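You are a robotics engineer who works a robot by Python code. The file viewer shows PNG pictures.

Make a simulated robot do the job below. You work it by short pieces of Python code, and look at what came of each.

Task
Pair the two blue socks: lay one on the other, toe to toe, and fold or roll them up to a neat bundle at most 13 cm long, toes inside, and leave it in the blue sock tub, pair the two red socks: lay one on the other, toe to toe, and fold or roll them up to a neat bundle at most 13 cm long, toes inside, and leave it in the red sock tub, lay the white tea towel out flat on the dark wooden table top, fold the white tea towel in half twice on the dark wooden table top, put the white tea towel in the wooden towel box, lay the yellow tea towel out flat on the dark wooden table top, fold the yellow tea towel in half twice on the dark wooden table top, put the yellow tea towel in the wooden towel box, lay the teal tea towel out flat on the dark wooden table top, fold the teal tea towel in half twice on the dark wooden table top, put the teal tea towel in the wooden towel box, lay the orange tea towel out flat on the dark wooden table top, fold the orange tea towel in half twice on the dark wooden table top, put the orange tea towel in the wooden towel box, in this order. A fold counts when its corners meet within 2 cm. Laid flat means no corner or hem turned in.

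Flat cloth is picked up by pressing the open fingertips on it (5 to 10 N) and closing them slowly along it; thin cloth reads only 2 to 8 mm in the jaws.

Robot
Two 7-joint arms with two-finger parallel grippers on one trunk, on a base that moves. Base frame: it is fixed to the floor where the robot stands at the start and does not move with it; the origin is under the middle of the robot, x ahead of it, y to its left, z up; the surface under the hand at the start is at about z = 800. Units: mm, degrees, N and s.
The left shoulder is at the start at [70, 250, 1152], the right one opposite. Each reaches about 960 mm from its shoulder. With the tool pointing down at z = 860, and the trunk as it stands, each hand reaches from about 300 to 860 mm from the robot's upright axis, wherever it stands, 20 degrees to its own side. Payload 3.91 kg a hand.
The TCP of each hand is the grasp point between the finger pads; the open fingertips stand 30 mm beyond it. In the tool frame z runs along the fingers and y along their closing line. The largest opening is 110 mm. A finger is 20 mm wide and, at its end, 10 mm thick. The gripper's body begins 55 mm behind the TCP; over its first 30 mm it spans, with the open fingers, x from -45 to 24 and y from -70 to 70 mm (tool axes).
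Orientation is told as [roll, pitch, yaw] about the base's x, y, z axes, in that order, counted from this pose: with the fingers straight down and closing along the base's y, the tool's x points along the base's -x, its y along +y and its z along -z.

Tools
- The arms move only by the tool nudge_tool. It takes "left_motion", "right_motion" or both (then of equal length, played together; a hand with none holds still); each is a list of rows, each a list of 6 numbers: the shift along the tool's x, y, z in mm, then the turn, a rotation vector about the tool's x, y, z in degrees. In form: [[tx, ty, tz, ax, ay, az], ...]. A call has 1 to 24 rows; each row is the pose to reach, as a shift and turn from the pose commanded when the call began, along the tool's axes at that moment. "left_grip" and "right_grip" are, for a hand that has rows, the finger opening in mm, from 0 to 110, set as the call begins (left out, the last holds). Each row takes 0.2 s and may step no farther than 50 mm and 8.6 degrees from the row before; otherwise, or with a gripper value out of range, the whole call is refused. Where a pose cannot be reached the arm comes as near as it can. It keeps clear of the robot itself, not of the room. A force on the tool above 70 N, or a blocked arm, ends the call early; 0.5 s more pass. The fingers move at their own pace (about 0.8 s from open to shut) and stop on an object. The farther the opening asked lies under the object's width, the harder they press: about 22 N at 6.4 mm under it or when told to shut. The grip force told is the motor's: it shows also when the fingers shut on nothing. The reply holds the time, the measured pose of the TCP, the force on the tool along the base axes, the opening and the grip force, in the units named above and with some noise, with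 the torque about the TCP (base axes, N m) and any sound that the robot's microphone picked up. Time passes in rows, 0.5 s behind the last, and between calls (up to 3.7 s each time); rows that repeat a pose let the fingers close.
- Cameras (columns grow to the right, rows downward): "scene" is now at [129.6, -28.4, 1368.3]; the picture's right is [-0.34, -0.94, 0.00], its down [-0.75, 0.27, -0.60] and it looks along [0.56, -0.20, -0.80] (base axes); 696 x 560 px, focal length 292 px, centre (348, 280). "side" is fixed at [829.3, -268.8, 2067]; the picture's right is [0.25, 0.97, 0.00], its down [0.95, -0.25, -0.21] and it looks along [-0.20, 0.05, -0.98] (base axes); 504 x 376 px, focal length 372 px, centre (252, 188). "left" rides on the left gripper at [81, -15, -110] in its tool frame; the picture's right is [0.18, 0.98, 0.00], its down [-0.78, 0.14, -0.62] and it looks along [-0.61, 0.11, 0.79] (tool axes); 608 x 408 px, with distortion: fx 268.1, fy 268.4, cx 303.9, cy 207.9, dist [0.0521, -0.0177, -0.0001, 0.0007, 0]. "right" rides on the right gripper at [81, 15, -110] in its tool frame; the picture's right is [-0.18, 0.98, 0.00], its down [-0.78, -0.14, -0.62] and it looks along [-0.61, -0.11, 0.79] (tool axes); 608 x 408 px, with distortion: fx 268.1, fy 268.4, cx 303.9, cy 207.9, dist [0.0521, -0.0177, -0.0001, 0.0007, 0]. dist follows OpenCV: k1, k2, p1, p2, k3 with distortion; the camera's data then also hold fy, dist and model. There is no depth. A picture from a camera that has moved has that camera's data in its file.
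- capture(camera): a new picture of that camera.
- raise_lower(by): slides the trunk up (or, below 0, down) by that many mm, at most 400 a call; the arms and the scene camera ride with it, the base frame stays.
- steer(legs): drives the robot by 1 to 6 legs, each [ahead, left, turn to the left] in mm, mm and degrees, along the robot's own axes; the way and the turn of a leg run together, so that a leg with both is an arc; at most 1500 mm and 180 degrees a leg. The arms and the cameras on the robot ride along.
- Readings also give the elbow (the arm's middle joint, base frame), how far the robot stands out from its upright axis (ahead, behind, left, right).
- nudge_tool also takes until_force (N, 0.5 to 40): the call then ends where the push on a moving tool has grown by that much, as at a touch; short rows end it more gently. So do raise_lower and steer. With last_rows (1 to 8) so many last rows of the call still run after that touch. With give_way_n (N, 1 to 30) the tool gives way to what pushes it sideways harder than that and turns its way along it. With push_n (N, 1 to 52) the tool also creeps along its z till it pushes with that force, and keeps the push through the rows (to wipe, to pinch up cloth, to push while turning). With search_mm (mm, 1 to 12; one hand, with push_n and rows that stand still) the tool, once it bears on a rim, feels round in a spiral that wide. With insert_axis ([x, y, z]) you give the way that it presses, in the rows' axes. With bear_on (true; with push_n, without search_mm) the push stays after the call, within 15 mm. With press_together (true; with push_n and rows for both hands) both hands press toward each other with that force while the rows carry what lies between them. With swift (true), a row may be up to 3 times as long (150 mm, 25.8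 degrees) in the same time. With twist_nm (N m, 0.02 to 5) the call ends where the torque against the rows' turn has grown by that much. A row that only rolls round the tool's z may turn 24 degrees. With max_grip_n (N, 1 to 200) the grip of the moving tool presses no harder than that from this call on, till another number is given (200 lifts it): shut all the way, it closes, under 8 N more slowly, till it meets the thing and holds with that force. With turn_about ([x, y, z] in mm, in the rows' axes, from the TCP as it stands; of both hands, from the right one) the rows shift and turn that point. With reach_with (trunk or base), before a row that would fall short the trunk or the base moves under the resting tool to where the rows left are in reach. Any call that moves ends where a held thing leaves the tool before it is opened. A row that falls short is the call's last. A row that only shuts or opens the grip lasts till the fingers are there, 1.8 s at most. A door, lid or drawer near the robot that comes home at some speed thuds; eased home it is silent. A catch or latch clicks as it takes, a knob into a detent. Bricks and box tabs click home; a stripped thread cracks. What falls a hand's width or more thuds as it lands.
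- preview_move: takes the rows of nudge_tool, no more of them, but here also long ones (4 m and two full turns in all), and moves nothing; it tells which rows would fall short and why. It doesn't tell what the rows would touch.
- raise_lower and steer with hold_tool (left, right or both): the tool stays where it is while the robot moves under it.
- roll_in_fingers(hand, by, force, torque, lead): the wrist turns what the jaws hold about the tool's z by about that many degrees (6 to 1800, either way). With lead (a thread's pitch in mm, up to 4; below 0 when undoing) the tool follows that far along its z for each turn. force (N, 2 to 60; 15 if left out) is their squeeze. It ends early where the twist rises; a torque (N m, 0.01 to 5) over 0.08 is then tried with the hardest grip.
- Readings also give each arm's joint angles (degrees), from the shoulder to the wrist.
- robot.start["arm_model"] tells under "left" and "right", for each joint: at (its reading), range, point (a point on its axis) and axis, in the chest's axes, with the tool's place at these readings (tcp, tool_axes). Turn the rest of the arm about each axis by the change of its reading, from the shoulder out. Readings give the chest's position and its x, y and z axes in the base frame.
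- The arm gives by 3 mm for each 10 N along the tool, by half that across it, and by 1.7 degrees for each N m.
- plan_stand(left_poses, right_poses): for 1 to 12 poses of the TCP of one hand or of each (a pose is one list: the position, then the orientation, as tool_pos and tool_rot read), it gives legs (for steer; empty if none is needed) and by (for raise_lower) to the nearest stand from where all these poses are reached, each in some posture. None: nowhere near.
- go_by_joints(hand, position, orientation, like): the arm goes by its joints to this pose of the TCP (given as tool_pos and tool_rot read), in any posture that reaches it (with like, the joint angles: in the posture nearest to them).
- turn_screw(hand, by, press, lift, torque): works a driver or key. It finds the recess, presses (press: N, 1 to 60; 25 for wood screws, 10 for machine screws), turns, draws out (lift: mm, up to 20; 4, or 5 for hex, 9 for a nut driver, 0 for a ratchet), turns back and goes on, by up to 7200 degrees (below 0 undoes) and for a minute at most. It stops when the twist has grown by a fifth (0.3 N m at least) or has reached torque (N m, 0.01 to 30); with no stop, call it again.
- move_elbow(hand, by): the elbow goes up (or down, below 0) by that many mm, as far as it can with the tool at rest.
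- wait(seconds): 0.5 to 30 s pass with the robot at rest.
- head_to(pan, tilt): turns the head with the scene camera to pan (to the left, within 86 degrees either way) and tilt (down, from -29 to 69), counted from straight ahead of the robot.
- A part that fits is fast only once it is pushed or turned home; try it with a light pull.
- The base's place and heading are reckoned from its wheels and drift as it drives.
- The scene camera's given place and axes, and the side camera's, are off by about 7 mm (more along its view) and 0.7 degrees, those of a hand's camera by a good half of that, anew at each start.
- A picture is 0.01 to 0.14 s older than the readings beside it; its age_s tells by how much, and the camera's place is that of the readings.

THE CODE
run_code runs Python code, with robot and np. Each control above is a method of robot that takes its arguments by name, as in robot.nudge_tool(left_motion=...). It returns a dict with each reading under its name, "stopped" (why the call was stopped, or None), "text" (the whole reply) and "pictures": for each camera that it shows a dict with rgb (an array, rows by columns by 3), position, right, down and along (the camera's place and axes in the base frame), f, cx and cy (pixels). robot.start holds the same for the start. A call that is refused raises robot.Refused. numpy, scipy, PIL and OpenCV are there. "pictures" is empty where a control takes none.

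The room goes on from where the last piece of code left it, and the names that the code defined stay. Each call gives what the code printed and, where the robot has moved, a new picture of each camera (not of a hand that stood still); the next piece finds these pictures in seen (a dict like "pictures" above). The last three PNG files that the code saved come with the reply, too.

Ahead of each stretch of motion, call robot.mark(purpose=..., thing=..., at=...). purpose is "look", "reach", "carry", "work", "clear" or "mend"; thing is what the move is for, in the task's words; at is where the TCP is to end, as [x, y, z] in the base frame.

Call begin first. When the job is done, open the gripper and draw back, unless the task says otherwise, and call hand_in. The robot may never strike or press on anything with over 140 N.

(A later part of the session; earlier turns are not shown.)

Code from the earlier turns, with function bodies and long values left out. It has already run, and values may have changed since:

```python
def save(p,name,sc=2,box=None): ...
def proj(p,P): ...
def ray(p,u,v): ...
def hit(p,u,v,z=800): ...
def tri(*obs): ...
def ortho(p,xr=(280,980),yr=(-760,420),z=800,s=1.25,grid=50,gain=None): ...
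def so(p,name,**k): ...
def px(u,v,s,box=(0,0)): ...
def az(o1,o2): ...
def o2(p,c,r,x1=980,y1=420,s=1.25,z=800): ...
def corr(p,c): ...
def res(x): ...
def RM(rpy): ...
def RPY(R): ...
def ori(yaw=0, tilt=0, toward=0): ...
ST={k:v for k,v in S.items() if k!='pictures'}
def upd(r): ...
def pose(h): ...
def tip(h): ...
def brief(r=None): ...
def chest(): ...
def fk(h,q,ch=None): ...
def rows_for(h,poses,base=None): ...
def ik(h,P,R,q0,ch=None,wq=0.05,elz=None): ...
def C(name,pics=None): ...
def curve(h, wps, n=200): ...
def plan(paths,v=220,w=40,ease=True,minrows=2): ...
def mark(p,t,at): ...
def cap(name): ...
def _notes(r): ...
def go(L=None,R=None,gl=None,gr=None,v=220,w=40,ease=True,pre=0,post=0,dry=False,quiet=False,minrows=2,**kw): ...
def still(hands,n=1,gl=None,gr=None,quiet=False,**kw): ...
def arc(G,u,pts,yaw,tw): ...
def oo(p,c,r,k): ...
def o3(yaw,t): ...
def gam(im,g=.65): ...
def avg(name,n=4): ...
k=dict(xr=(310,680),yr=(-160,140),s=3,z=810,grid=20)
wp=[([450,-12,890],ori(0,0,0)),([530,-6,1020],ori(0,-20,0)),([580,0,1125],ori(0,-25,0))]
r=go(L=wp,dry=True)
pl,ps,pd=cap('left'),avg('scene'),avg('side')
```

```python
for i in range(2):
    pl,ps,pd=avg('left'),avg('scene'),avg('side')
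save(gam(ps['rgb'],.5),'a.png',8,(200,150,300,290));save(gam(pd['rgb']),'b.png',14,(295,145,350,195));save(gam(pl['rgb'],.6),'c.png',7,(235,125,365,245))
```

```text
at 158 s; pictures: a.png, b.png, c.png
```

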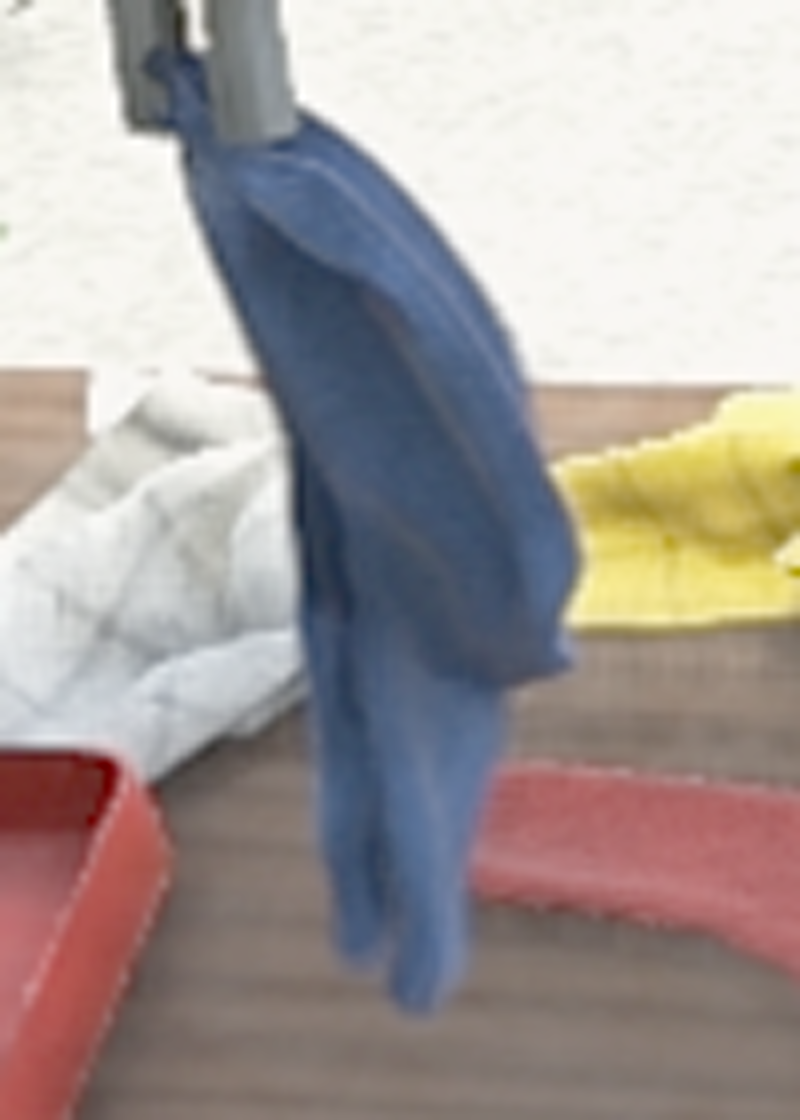

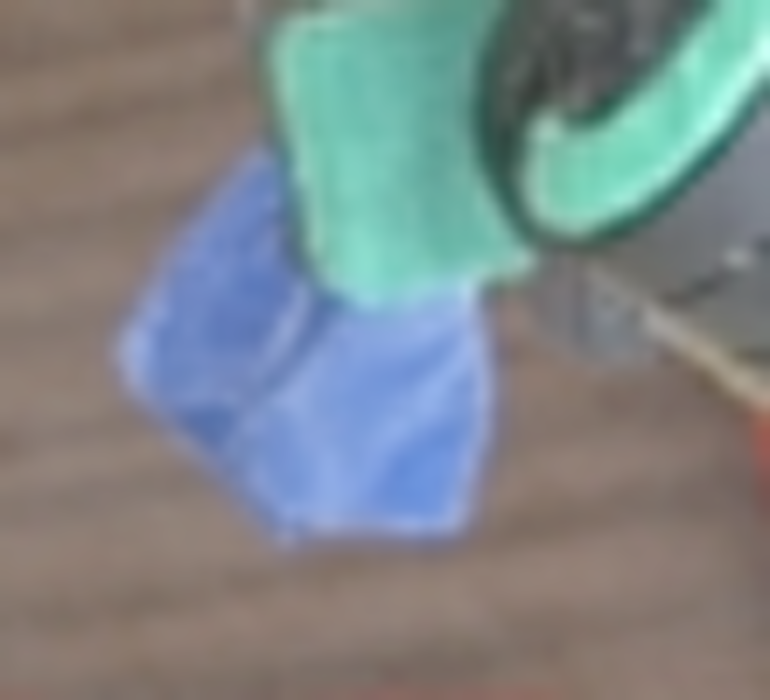

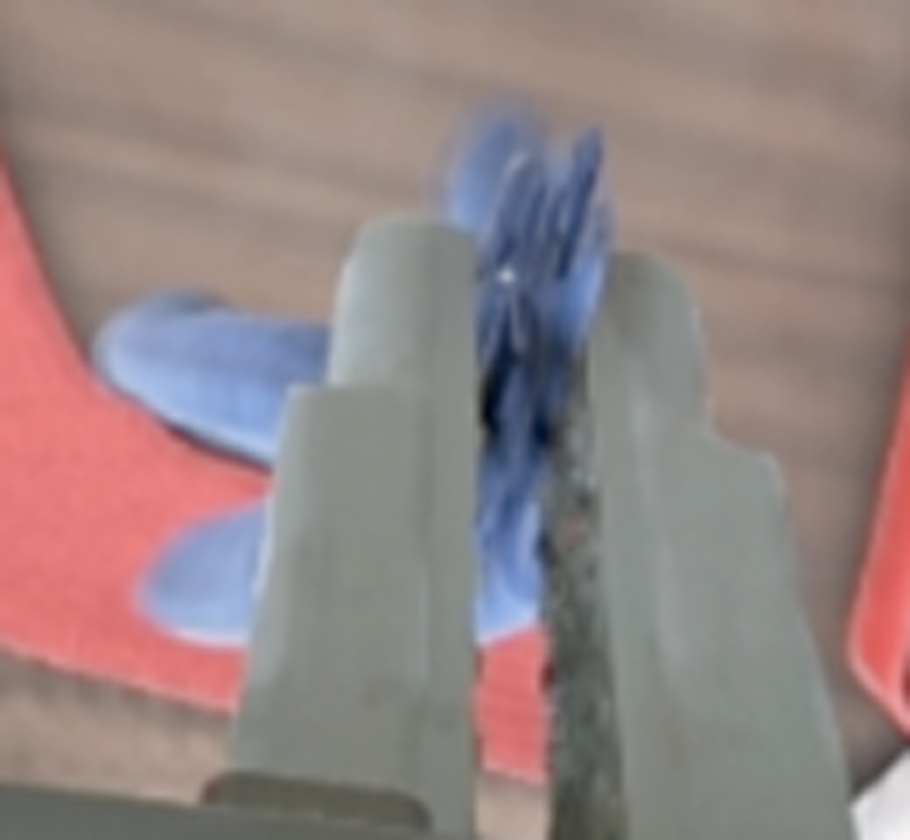

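```python
print(tri((ps,*px(415,1015,8,(200,150))),(pl,*px(495,105,7,(235,125)))))
for z in(800,820,840,860): print(hit(ps,*px(415,1015,8,(200,150)),z),hit(ps,*px(355,965,8,(200,150)),z))
print('heel',tri((ps,*px(578,570,8,(200,150))),(pl,*px(95,355,7,(235,125))),(pd,*px(118,350,14,(295,145)))))
```

```text
(array([553.2,  12.9, 874.7]), [0.2979929791294769, 0.2979929791294999])
[615.8  44.2 800. ] [636.9  68.3 800. ]
[599.1  35.8 820. ] [619.4  59.  820. ]
[582.4  27.3 840. ] [602.   49.7 840. ]
[565.6  18.8 860. ] [584.5  40.4 860. ]
heel (array([599.6, -50.9, 996.4]), [2.814738029287054, 3.046921887507997, 2.390355423421063])
at 158 s; pictures: none, as the robot has not moved
```

```python
mark('work','blue socks',[474,-95,905])
wp=[([490,50,1120],o3(-25,-22)),([436,72,1078],o3(-35,-18)),([440,0,1012],o3(-35,-15)),([446,-75,938],o3(-35,-12)),([474,-97,905],o3(-38,-10))]
r=go(L=wp,dry=True)
if 'every row' in r['text']: go(L=wp,v=130)
k=dict(xr=(340,600),yr=(-180,140),s=3.5,z=810,grid=20)
so(avg('scene'),'a.png',gain=.65,**k);so(avg('side'),'b.png',gain=.7,**k);save(gam(cap('left')['rgb']),'c.png',2)
```

```text
13 rows; every row is in reach
t 161.5 stopped None
  left tcp [ 478.1 -101.5  934.7] tip [473.9 -98.3 905.2] rot [ -0.1  10.2 -37.7] F [ 0.1  0.3 -0.2] w 7.0 g 10.4 
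      q [ 104.7   28.  -112.   112.   103.7  -78.9   41.1] el [ 422.9  223.2 1239. ]
  right tcp [ 438.9 -420.5  964.6] tip [ 439.  -420.5  934.6] rot [-0.1 -0.2 45. ] F [ 0.4  0.  -0.5] w 69.7 g 0.0 
      q [ 94.2  56.  -94.5 129.7  90.8 -87.5  28.6] el [ 309.9 -769.1 1171. ]
at 162 s; pictures: scene, left, side, a.png, b.png, c.png
```

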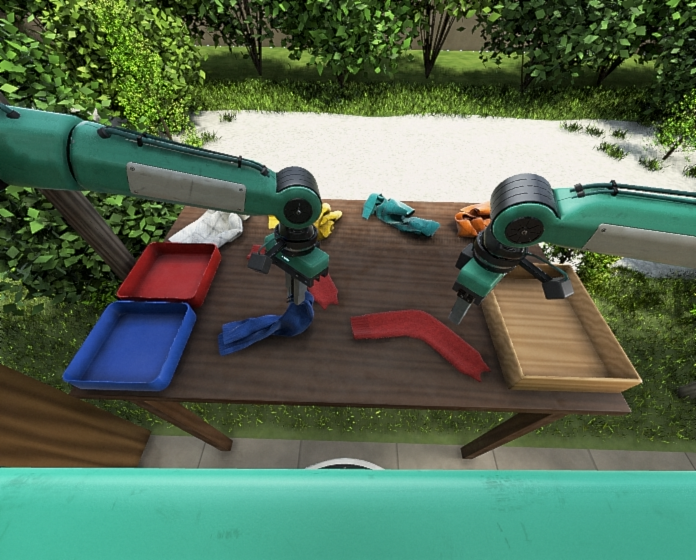

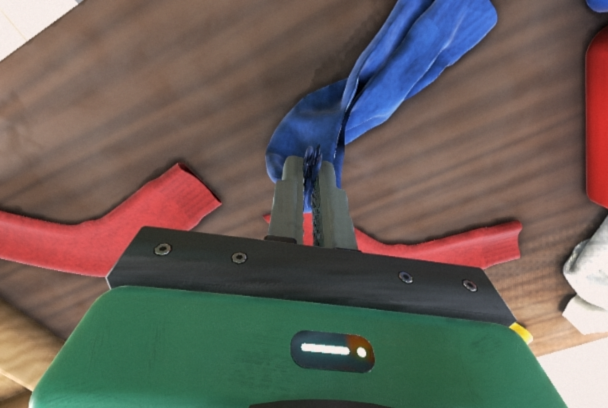

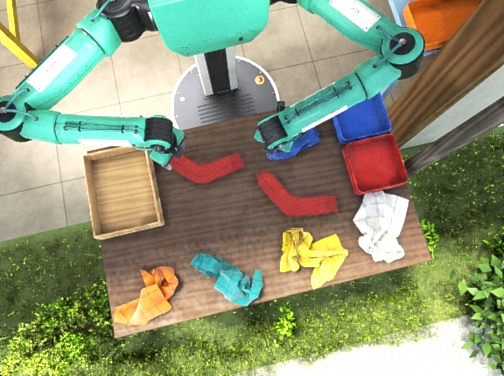

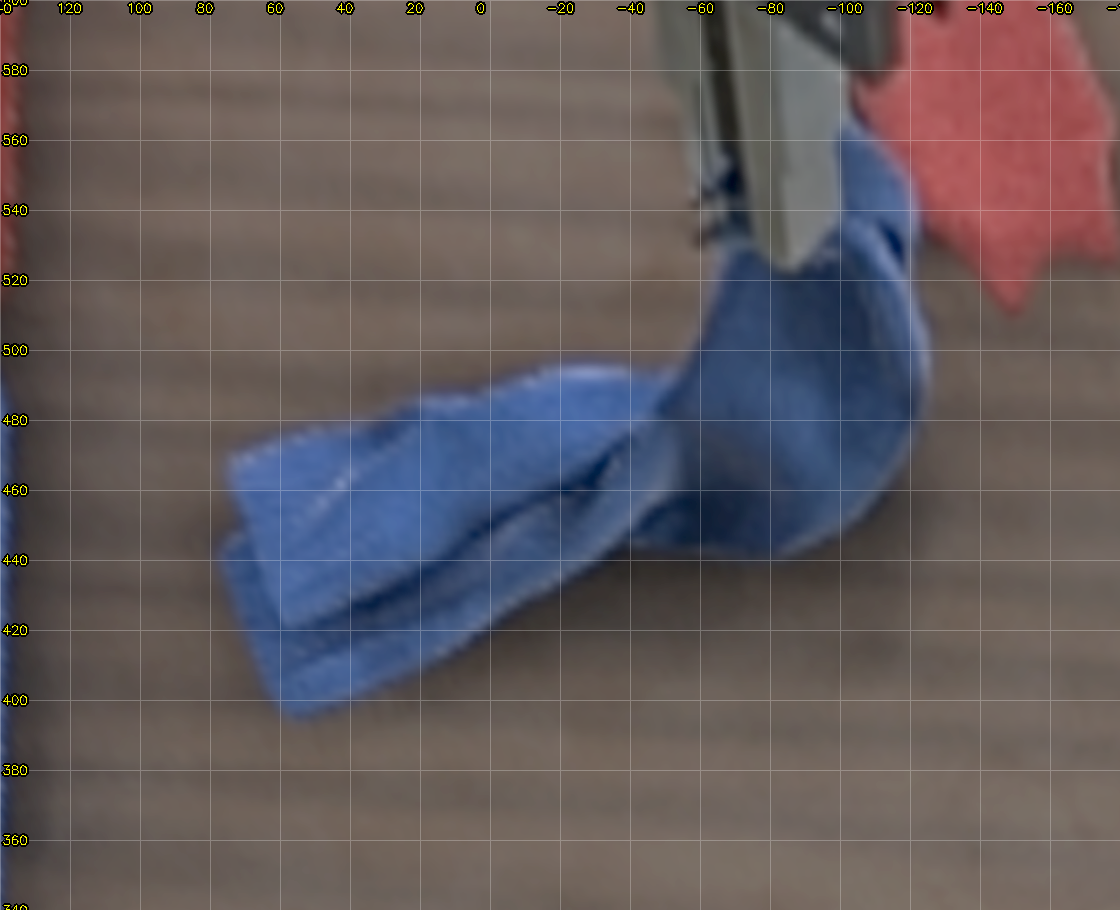

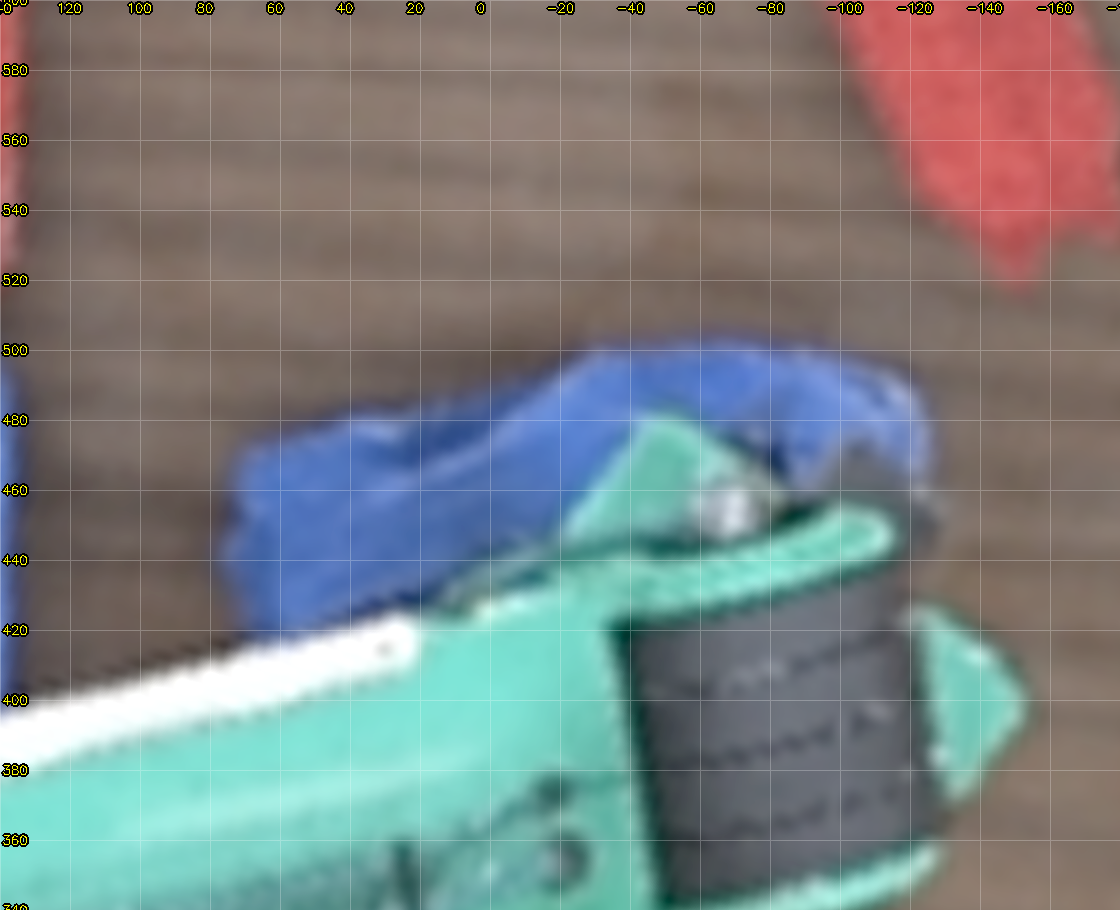

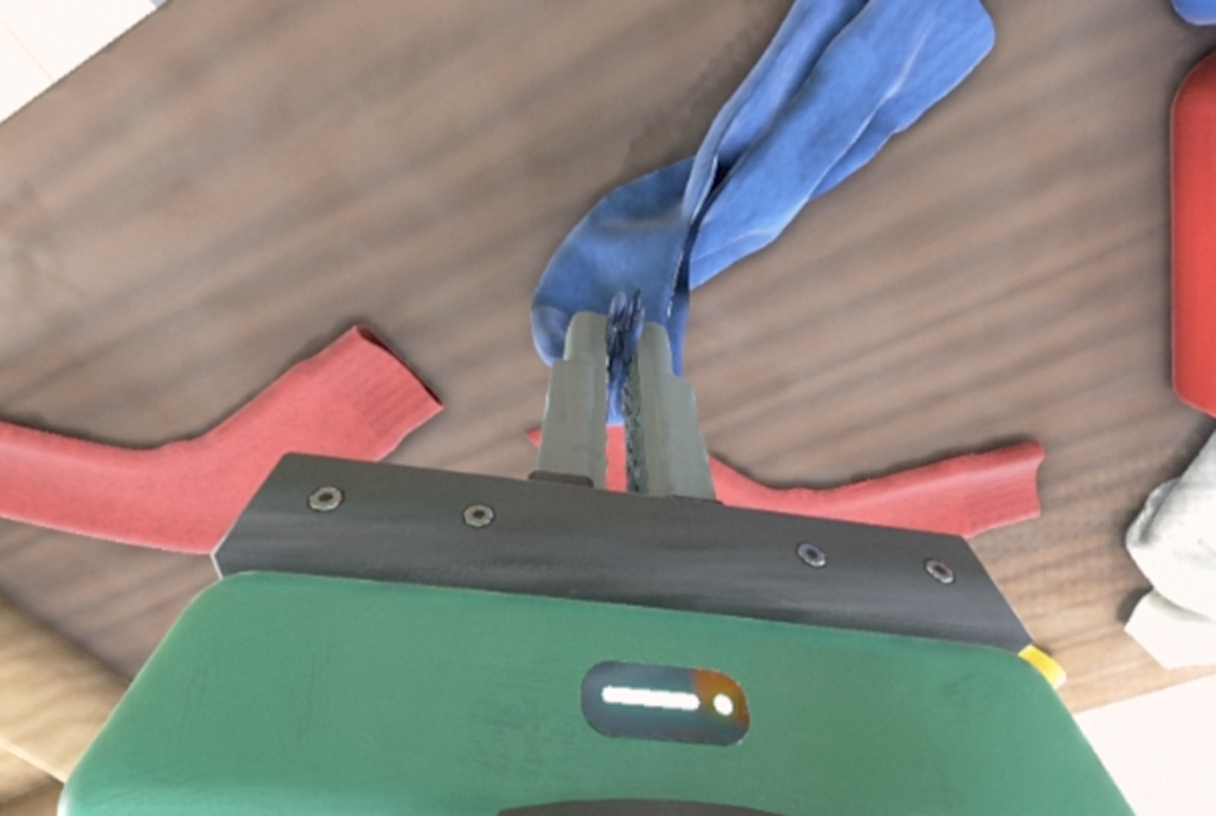

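```python
mark('mend','blue socks',[452,-125,900])
wp=[([470,-60,975],o3(10,-10)),([466,-50,990],o3(60,-8)),([472,-92,942],o3(66,-5)),([452,-125,900],o3(58,0))]
r=go(L=wp,dry=True)
if 'every row' in r['text']: go(L=wp,v=130)
k=dict(xr=(340,600),yr=(-180,140),s=3.5,z=810,grid=20)
so(avg('scene'),'a.png',gain=.65,**k);so(avg('side'),'b.png',gain=.7,**k);save(gam(cap('left')['rgb']),'c.png',2)
```

```text
18 rows; every row is in reach
t 165.6 stopped None
  left tcp [ 451.6 -124.3  929.7] tip [ 451.6 -124.4  899.7] rot [-0.2  0.2 57.9] F [ 0.   0.1 -0.1] w 6.8 g 9.7 
      q [ 114.3   24.4 -122.2  120.7   99.4  -60.7  145.5] el [ 412.9  201.  1298.2]
  right tcp [ 438.8 -420.4  964.7] tip [ 438.9 -420.4  934.7] rot [-0.1 -0.2 45. ] F [0.3 0.1 0.1] w 69.7 g 0.0 
      q [ 94.2  56.  -94.5 129.7  90.8 -87.5  28.6] el [ 309.9 -769.1 1171. ]
at 166 s; pictures: scene, left, side, a.png, b.png, c.png
```

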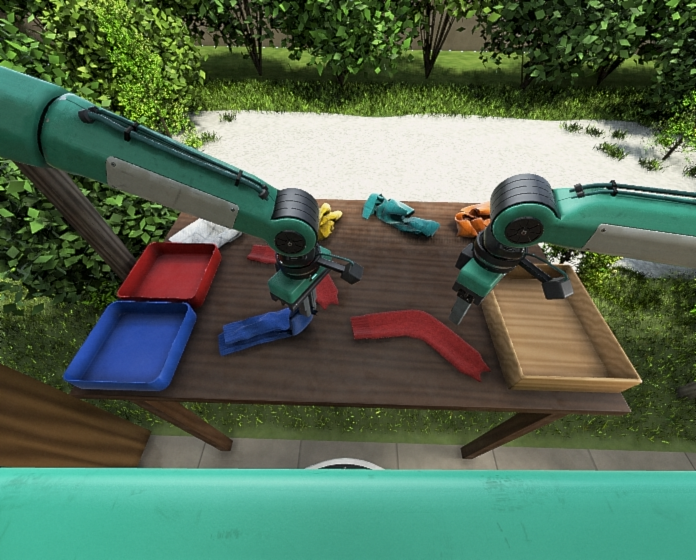

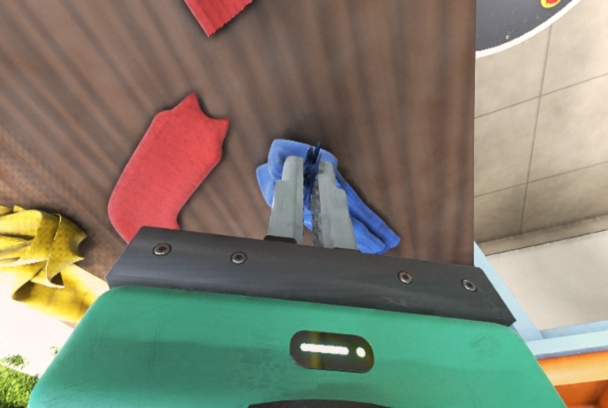

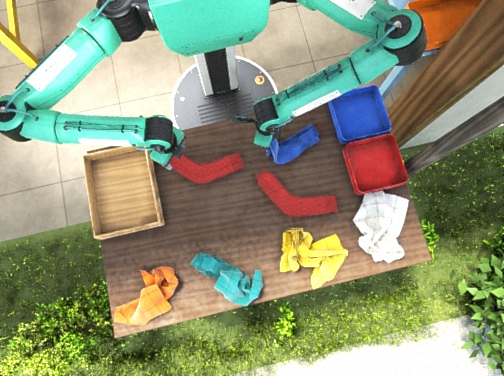

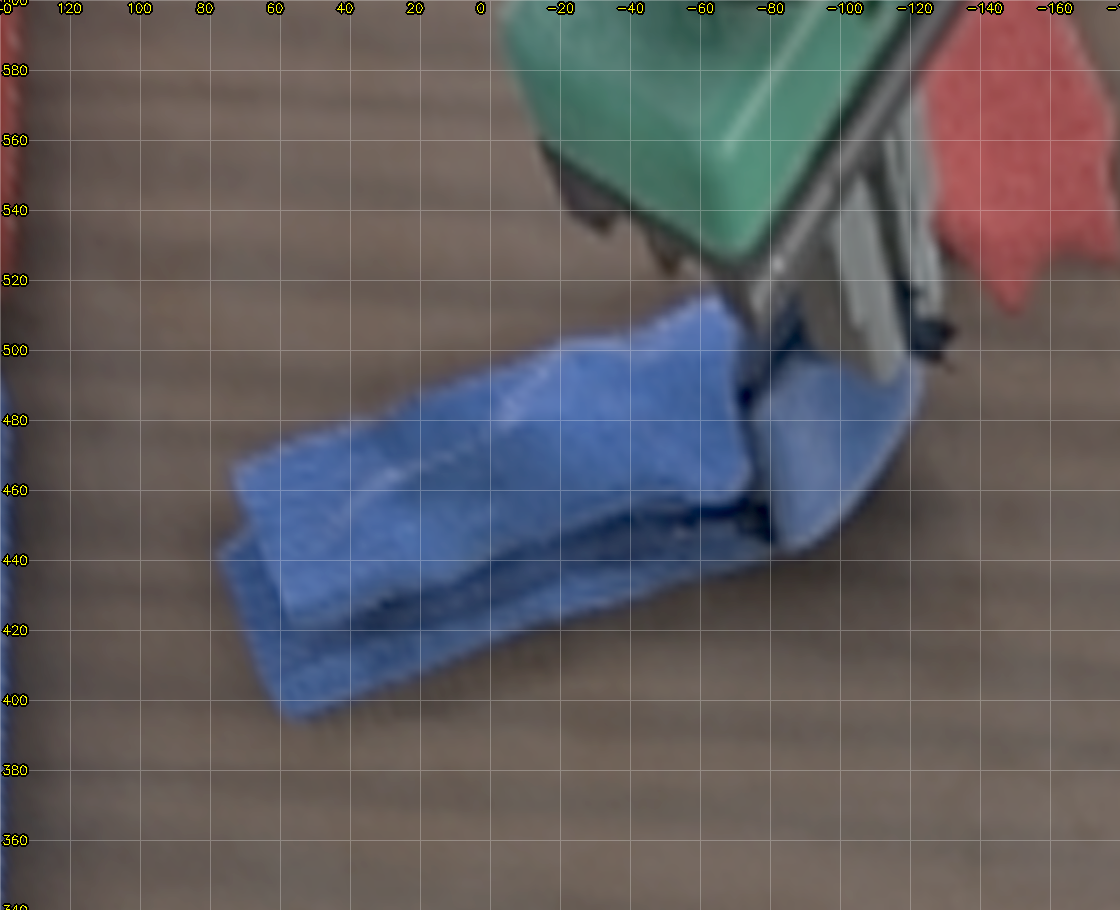

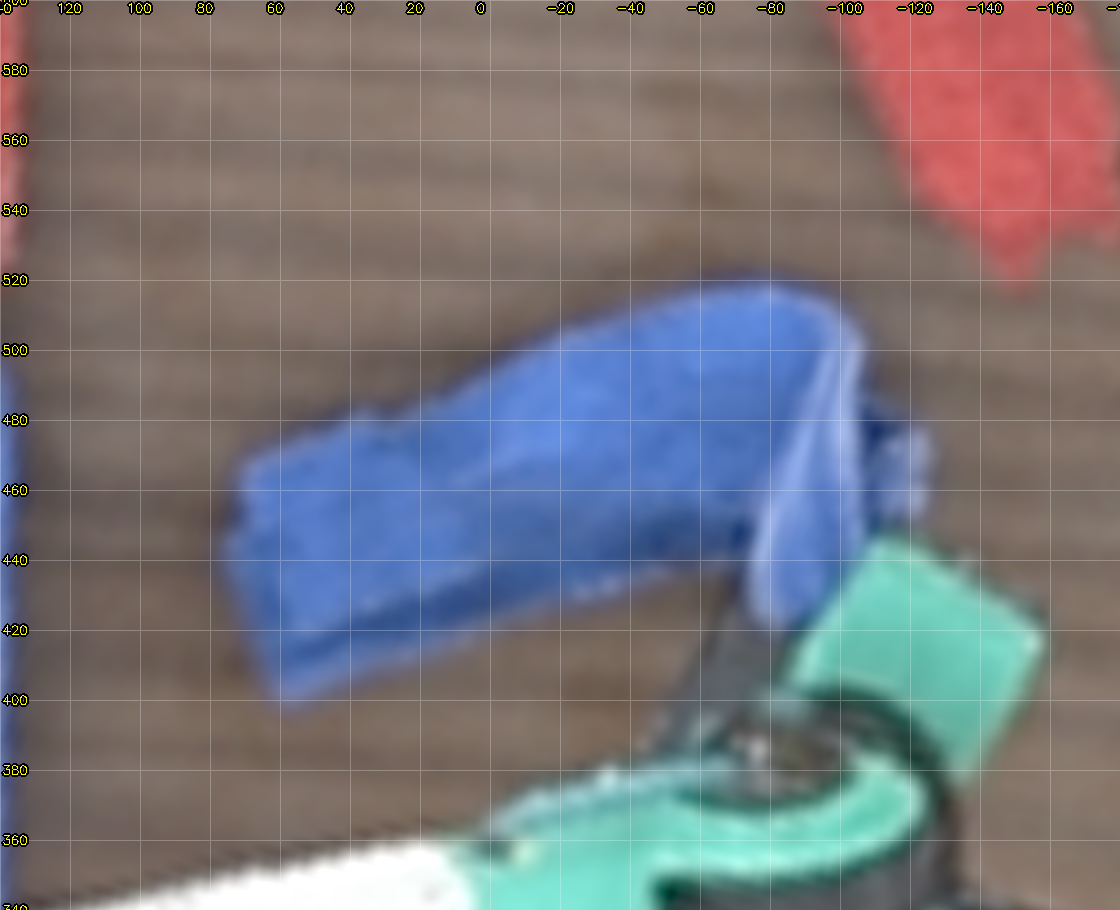

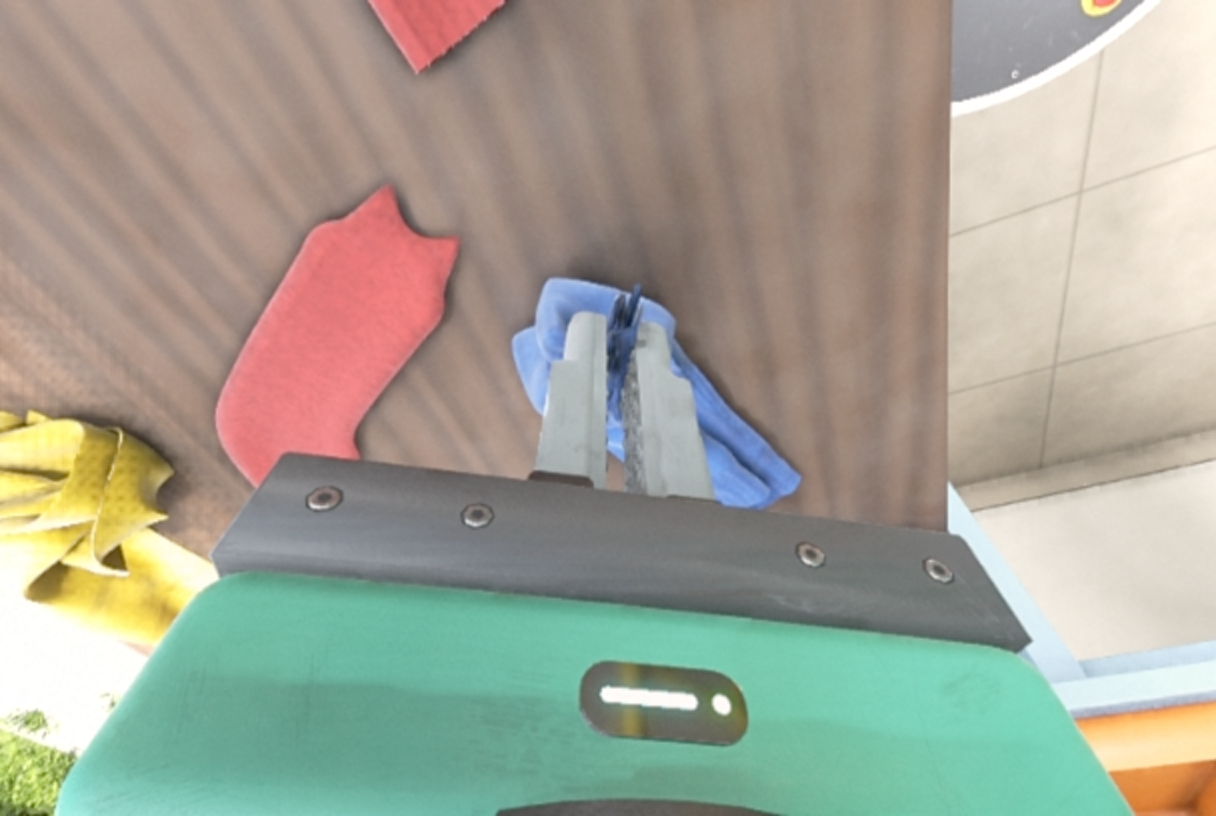

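```python
mark('work','blue socks',[457,-18,828])
wp=[([456,-95,902],o3(68,-16)),([458,-55,880],o3(78,-30)),([457,-26,852],o3(84,-40)),([456,-16,828],o3(86,-44))]
r=go(L=wp,dry=True)
if 'every row' in r['text']: go(L=wp,v=110)
k=dict(xr=(340,600),yr=(-180,140),s=3.5,z=812,grid=20)
so(avg('scene'),'a.png',gain=.65,**k);so(avg('side'),'b.png',gain=.7,**k);so(cap('left'),'c.png',gain=.7,**k)
```

```text
8 rows; every row is in reach
t 168.6 stopped None
  left tcp [457.7   5.2 850.5] tip [456.3 -15.5 828.8] rot [ 0.  43.8 86. ] F [-0.8  1.   0.9] w 6.5 g 9.9 
      q [  90.1   64.2 -117.7  117.4  120.8  -37.2  112.7] el [ 260.9  404.  1146.1]
  right tcp [ 438.7 -419.5  964.7] tip [ 438.8 -419.5  934.7] rot [-0.1 -0.2 45. ] F [ 0.4 -0.3 -0.3] w 69.7 g 0.0 
      q [ 94.2  56.  -94.5 129.6  90.8 -87.5  28.5] el [ 309.9 -769.1 1171. ]
at 169 s; pictures: scene, left, side, a.png, b.png, c.png
```

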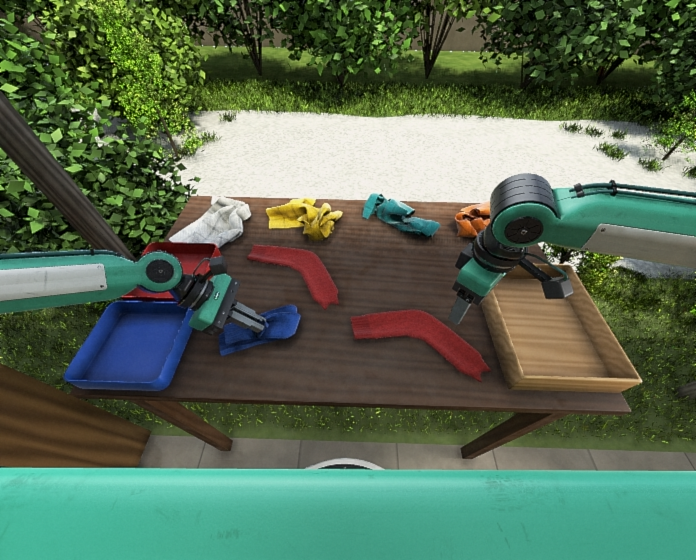

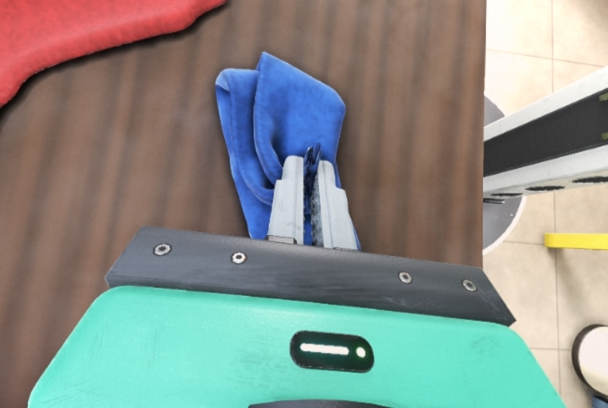

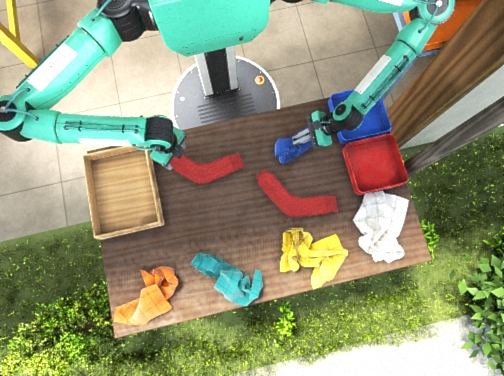

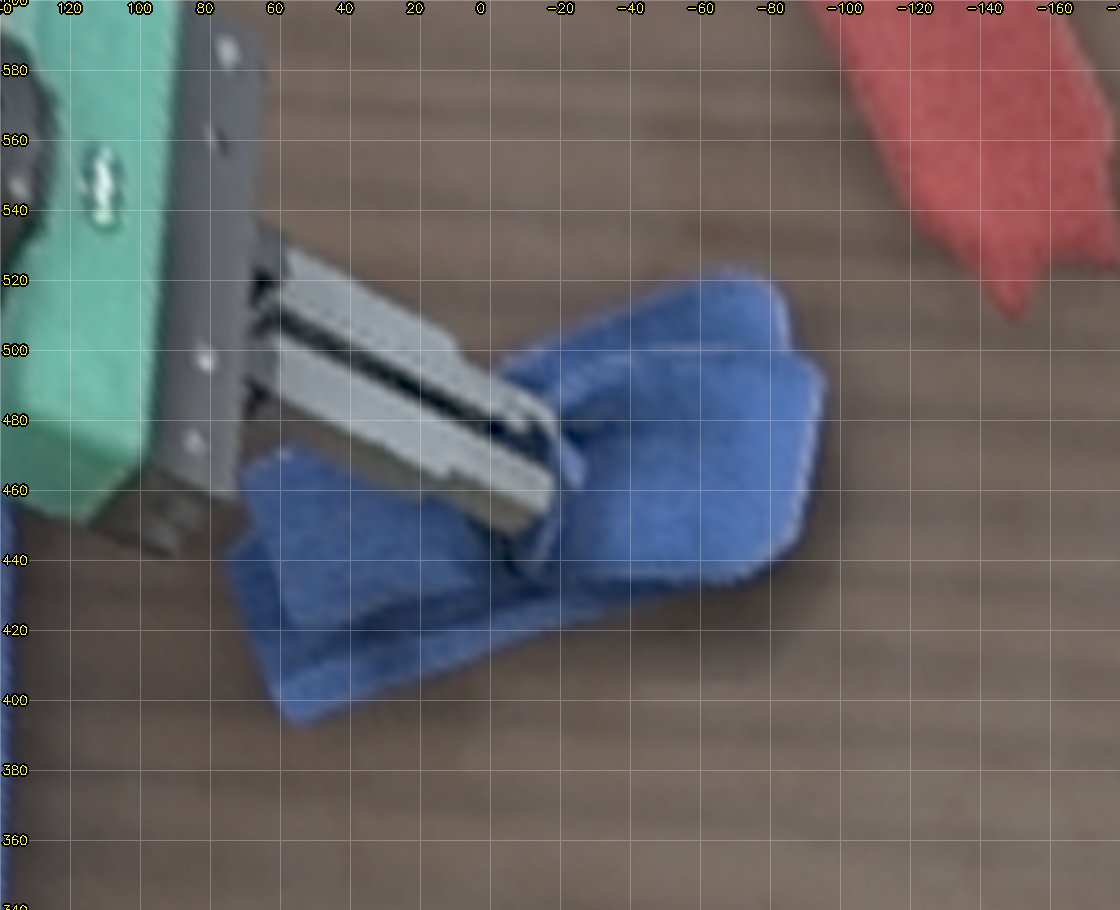

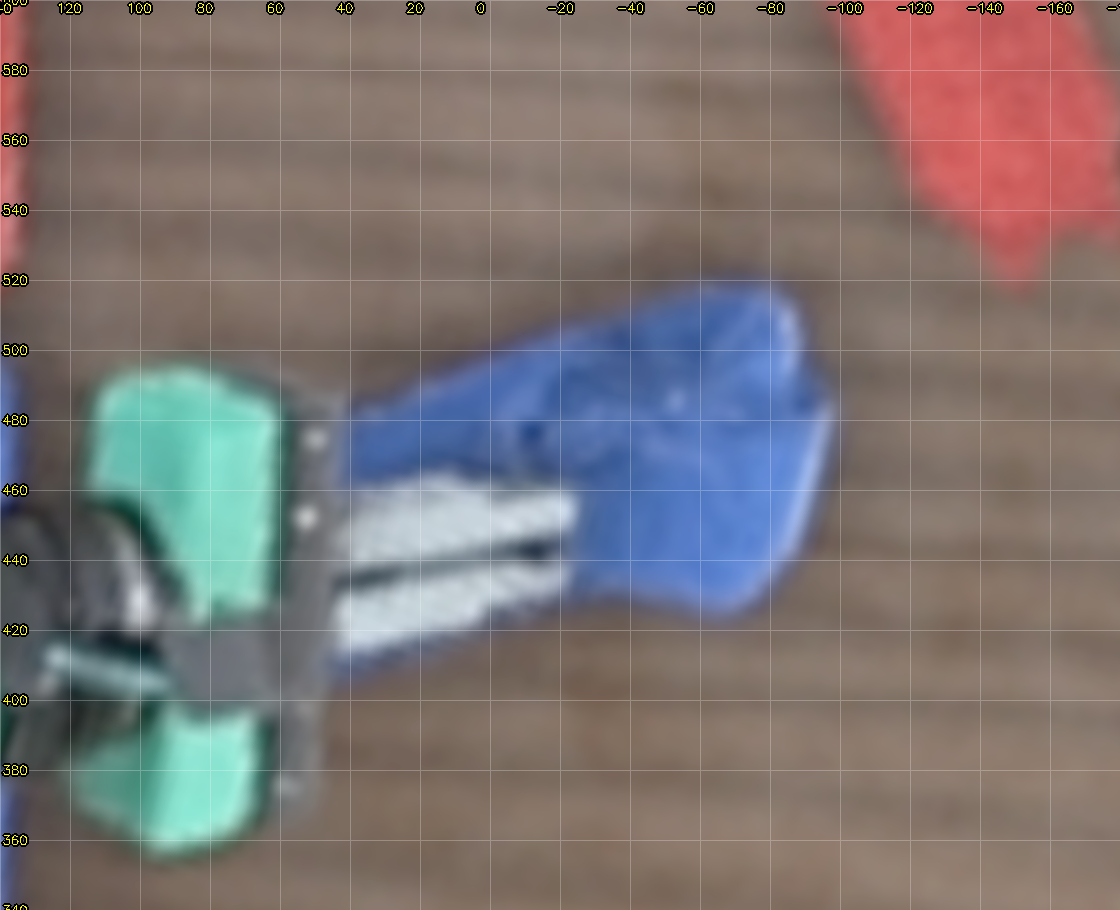

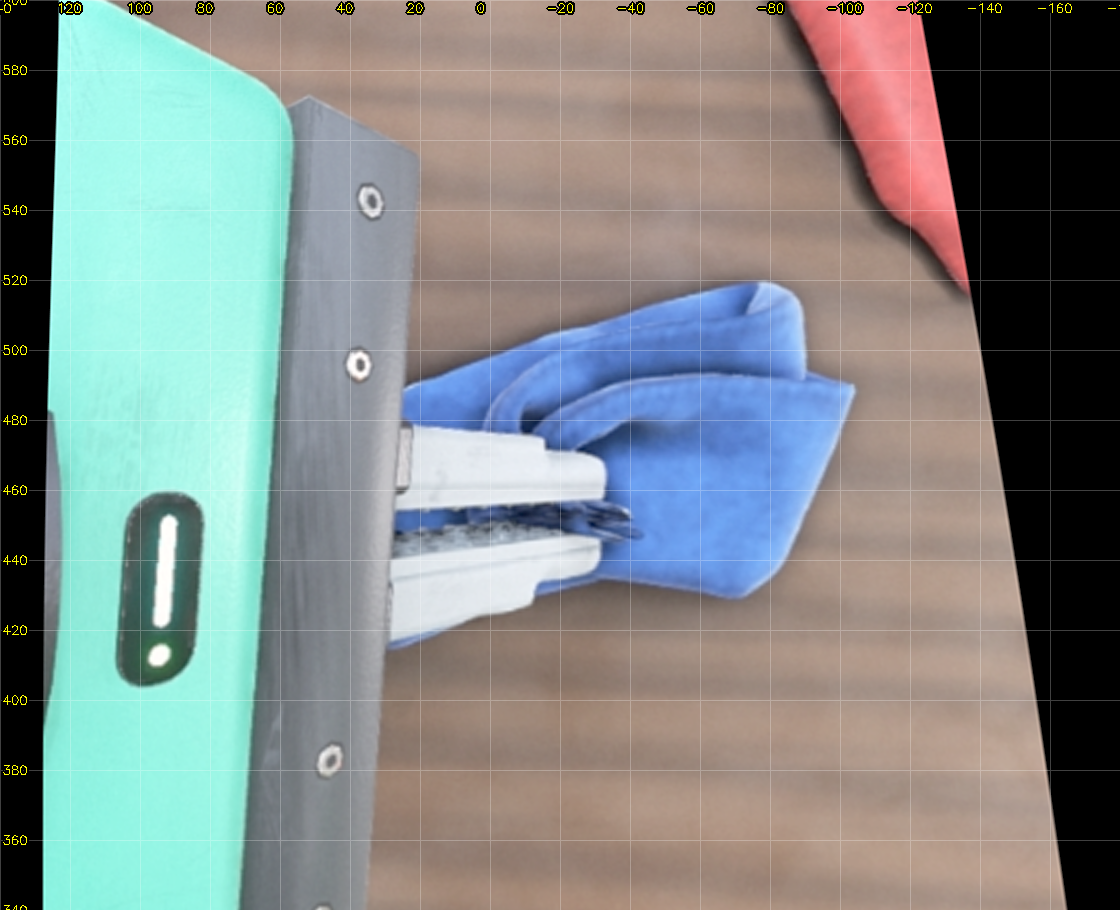

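```python
mark('work','blue socks',[463,-55,832])
go(L=[([460,-42,850],o3(88,-42)),([463,-62,846],o3(90,-44)),([462,-55,830],o3(90,-45))],v=80,quiet=True)
still(['left'],1,gl=60,quiet=True)
mark('reach','blue socks',[470,-80,900])
go(L=[([458,-25,868],o3(88,-38)),([462,-45,905],o3(60,-15)),([470,-80,910],ori(10))],v=160)
k=dict(xr=(340,600),yr=(-180,140),s=3.5,z=812,grid=20)
so(avg('scene'),'a.png',gain=.65,**k);so(avg('side'),'b.png',gain=.7,**k);so(cap('left'),'c.png',gain=.7,**k)
```

```text
t 174.9 stopped None
  left tcp [468.7 -79.7 939.7] tip [468.9 -79.7 909.7] rot [ 0.  -0.4  9.7] F [0.2 0.2 0. ] w 60.3 g 0.1 
      q [ 111.6   33.2 -118.6  121.    97.3  -67.1   91.5] el [ 394.   256.  1272.9]
  right tcp [ 438.7 -420.4  964.6] tip [ 438.8 -420.4  934.6] rot [-0.1 -0.2 45. ] F [ 0.5  0.  -0.3] w 69.7 g 0.1 
      q [ 94.   56.  -94.2 129.7  90.7 -87.7  28.5] el [ 309.8 -769.1 1170.1]
at 175 s; pictures: scene, left, side, a.png, b.png, c.png
```

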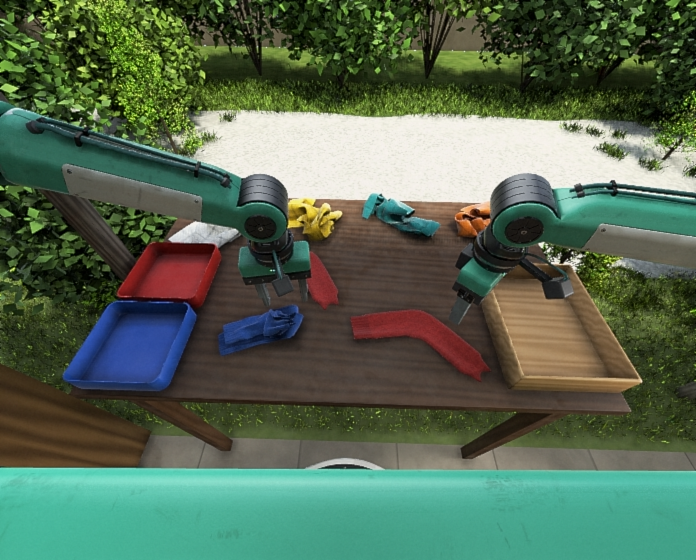

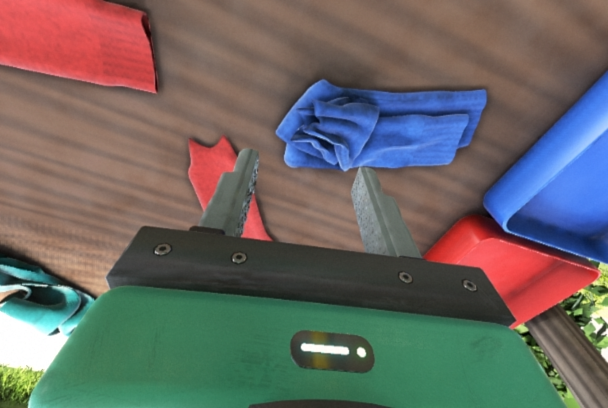

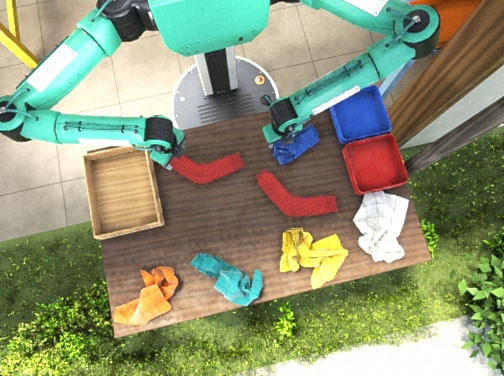

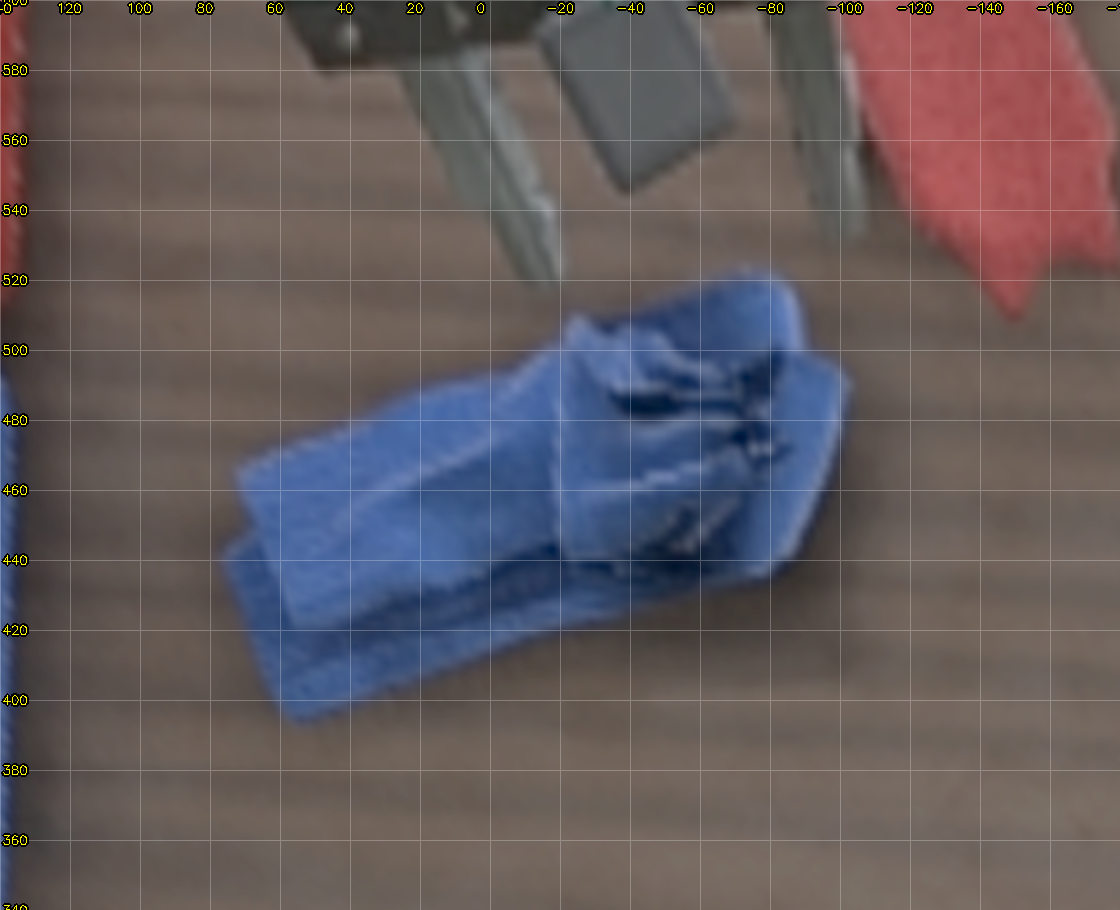

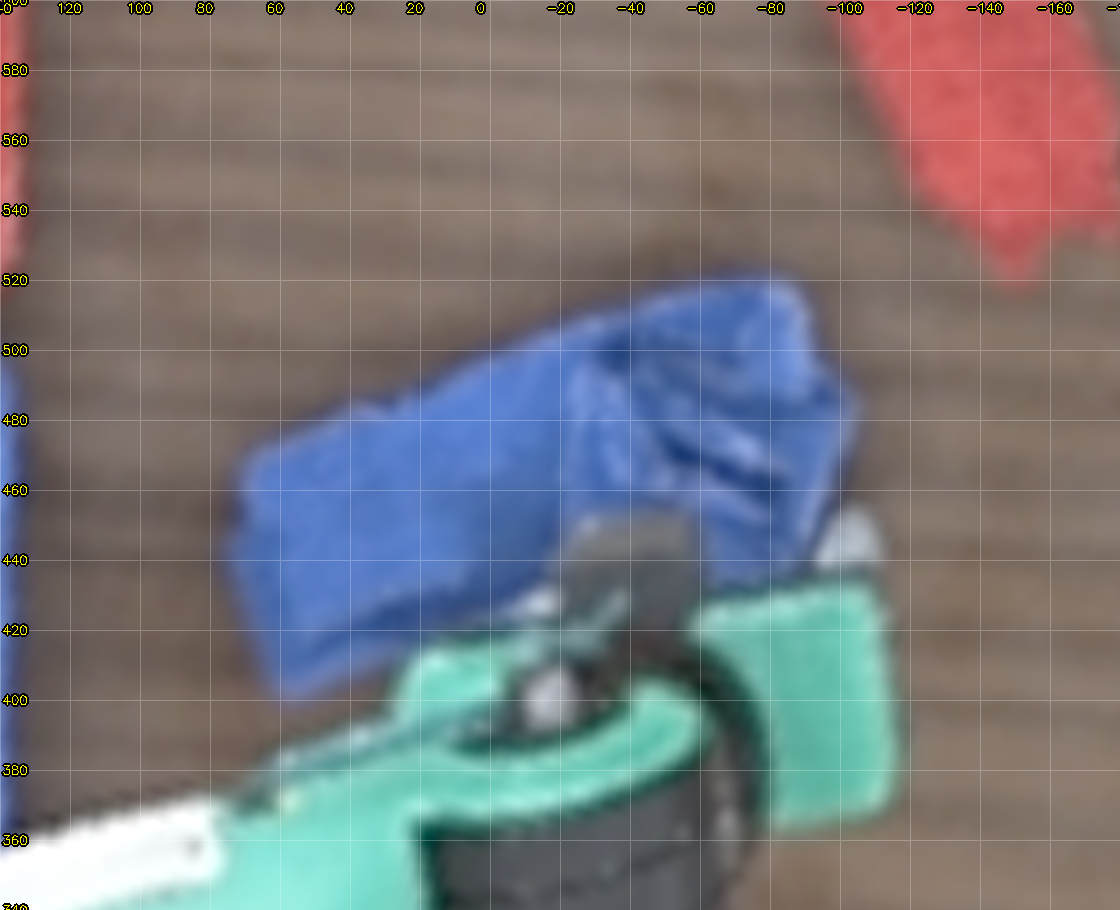

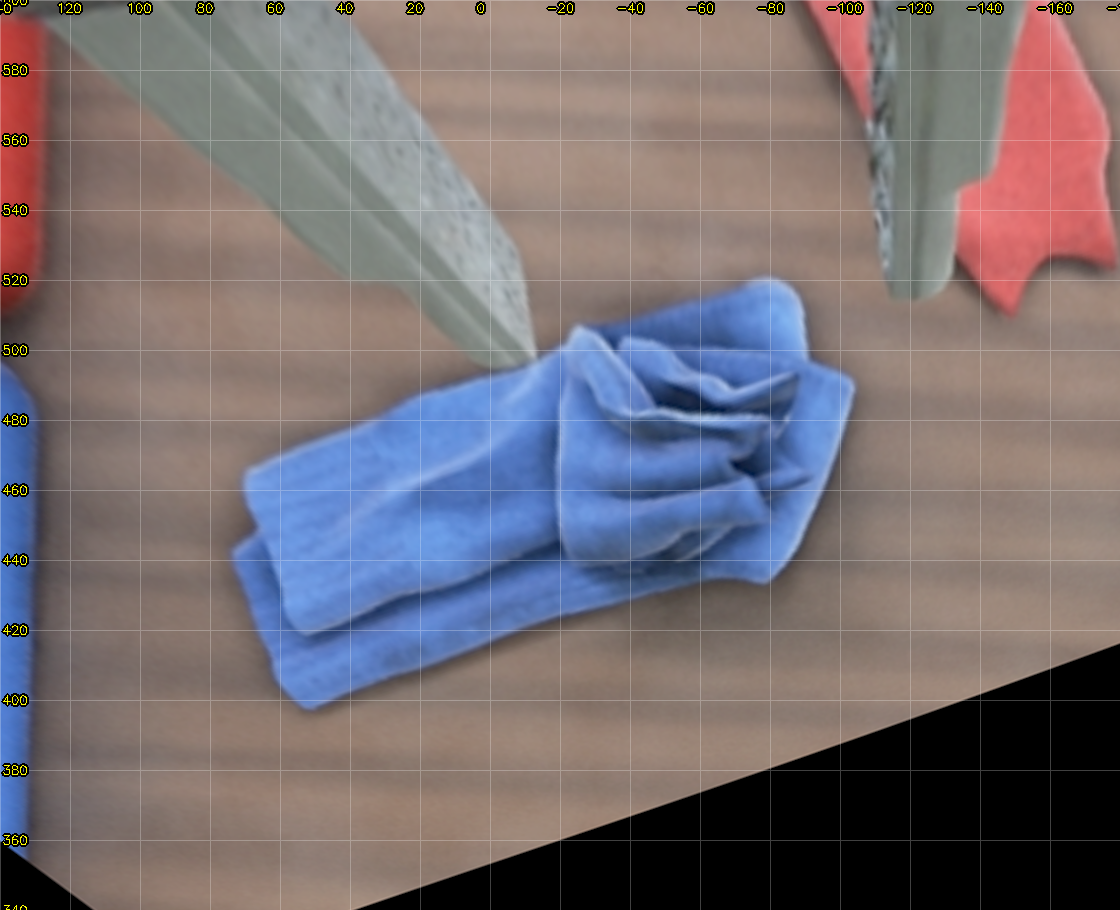

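```python
pl,ps,pd=avg('left'),avg('scene'),avg('side')
for a,b in[((812,480),(790,447)),((578,325),(575,316)),((798,373),(780,355)),((622,340),(625,330)),((853,380),(850,378)),((560,480),(556,490))]:
    print(tri((pl,*oo(pl,*a,k)),(ps,*oo(ps,*b,k))))
save(gam(pl['rgb']),'a.png',8,(270,70,400,180));save(gam(ps['rgb'],.55),'b.png',16,(250,295,312,350))
```

```text
(array([451.1, -94. , 848.1]), [1.1126111315357723, 1.1126111315357838])
(array([502. , -28.4, 823. ]), [0.6998986867244713, 0.6998986867245134])
(array([479.4, -90.1, 842.5]), [1.1001201434590042, 1.100120143459045])
(array([494.8, -43.1, 828.7]), [0.22443332331117086, 0.2244333233111649])
(array([ 489.6, -103.7,  816.1]), [0.18865611540813068, 0.18865611540823554])
(array([466.6, -15.4, 800.5]), [0.21187263707933515, 0.2118726370793335])
at 175 s; pictures: a.png, b.png
```

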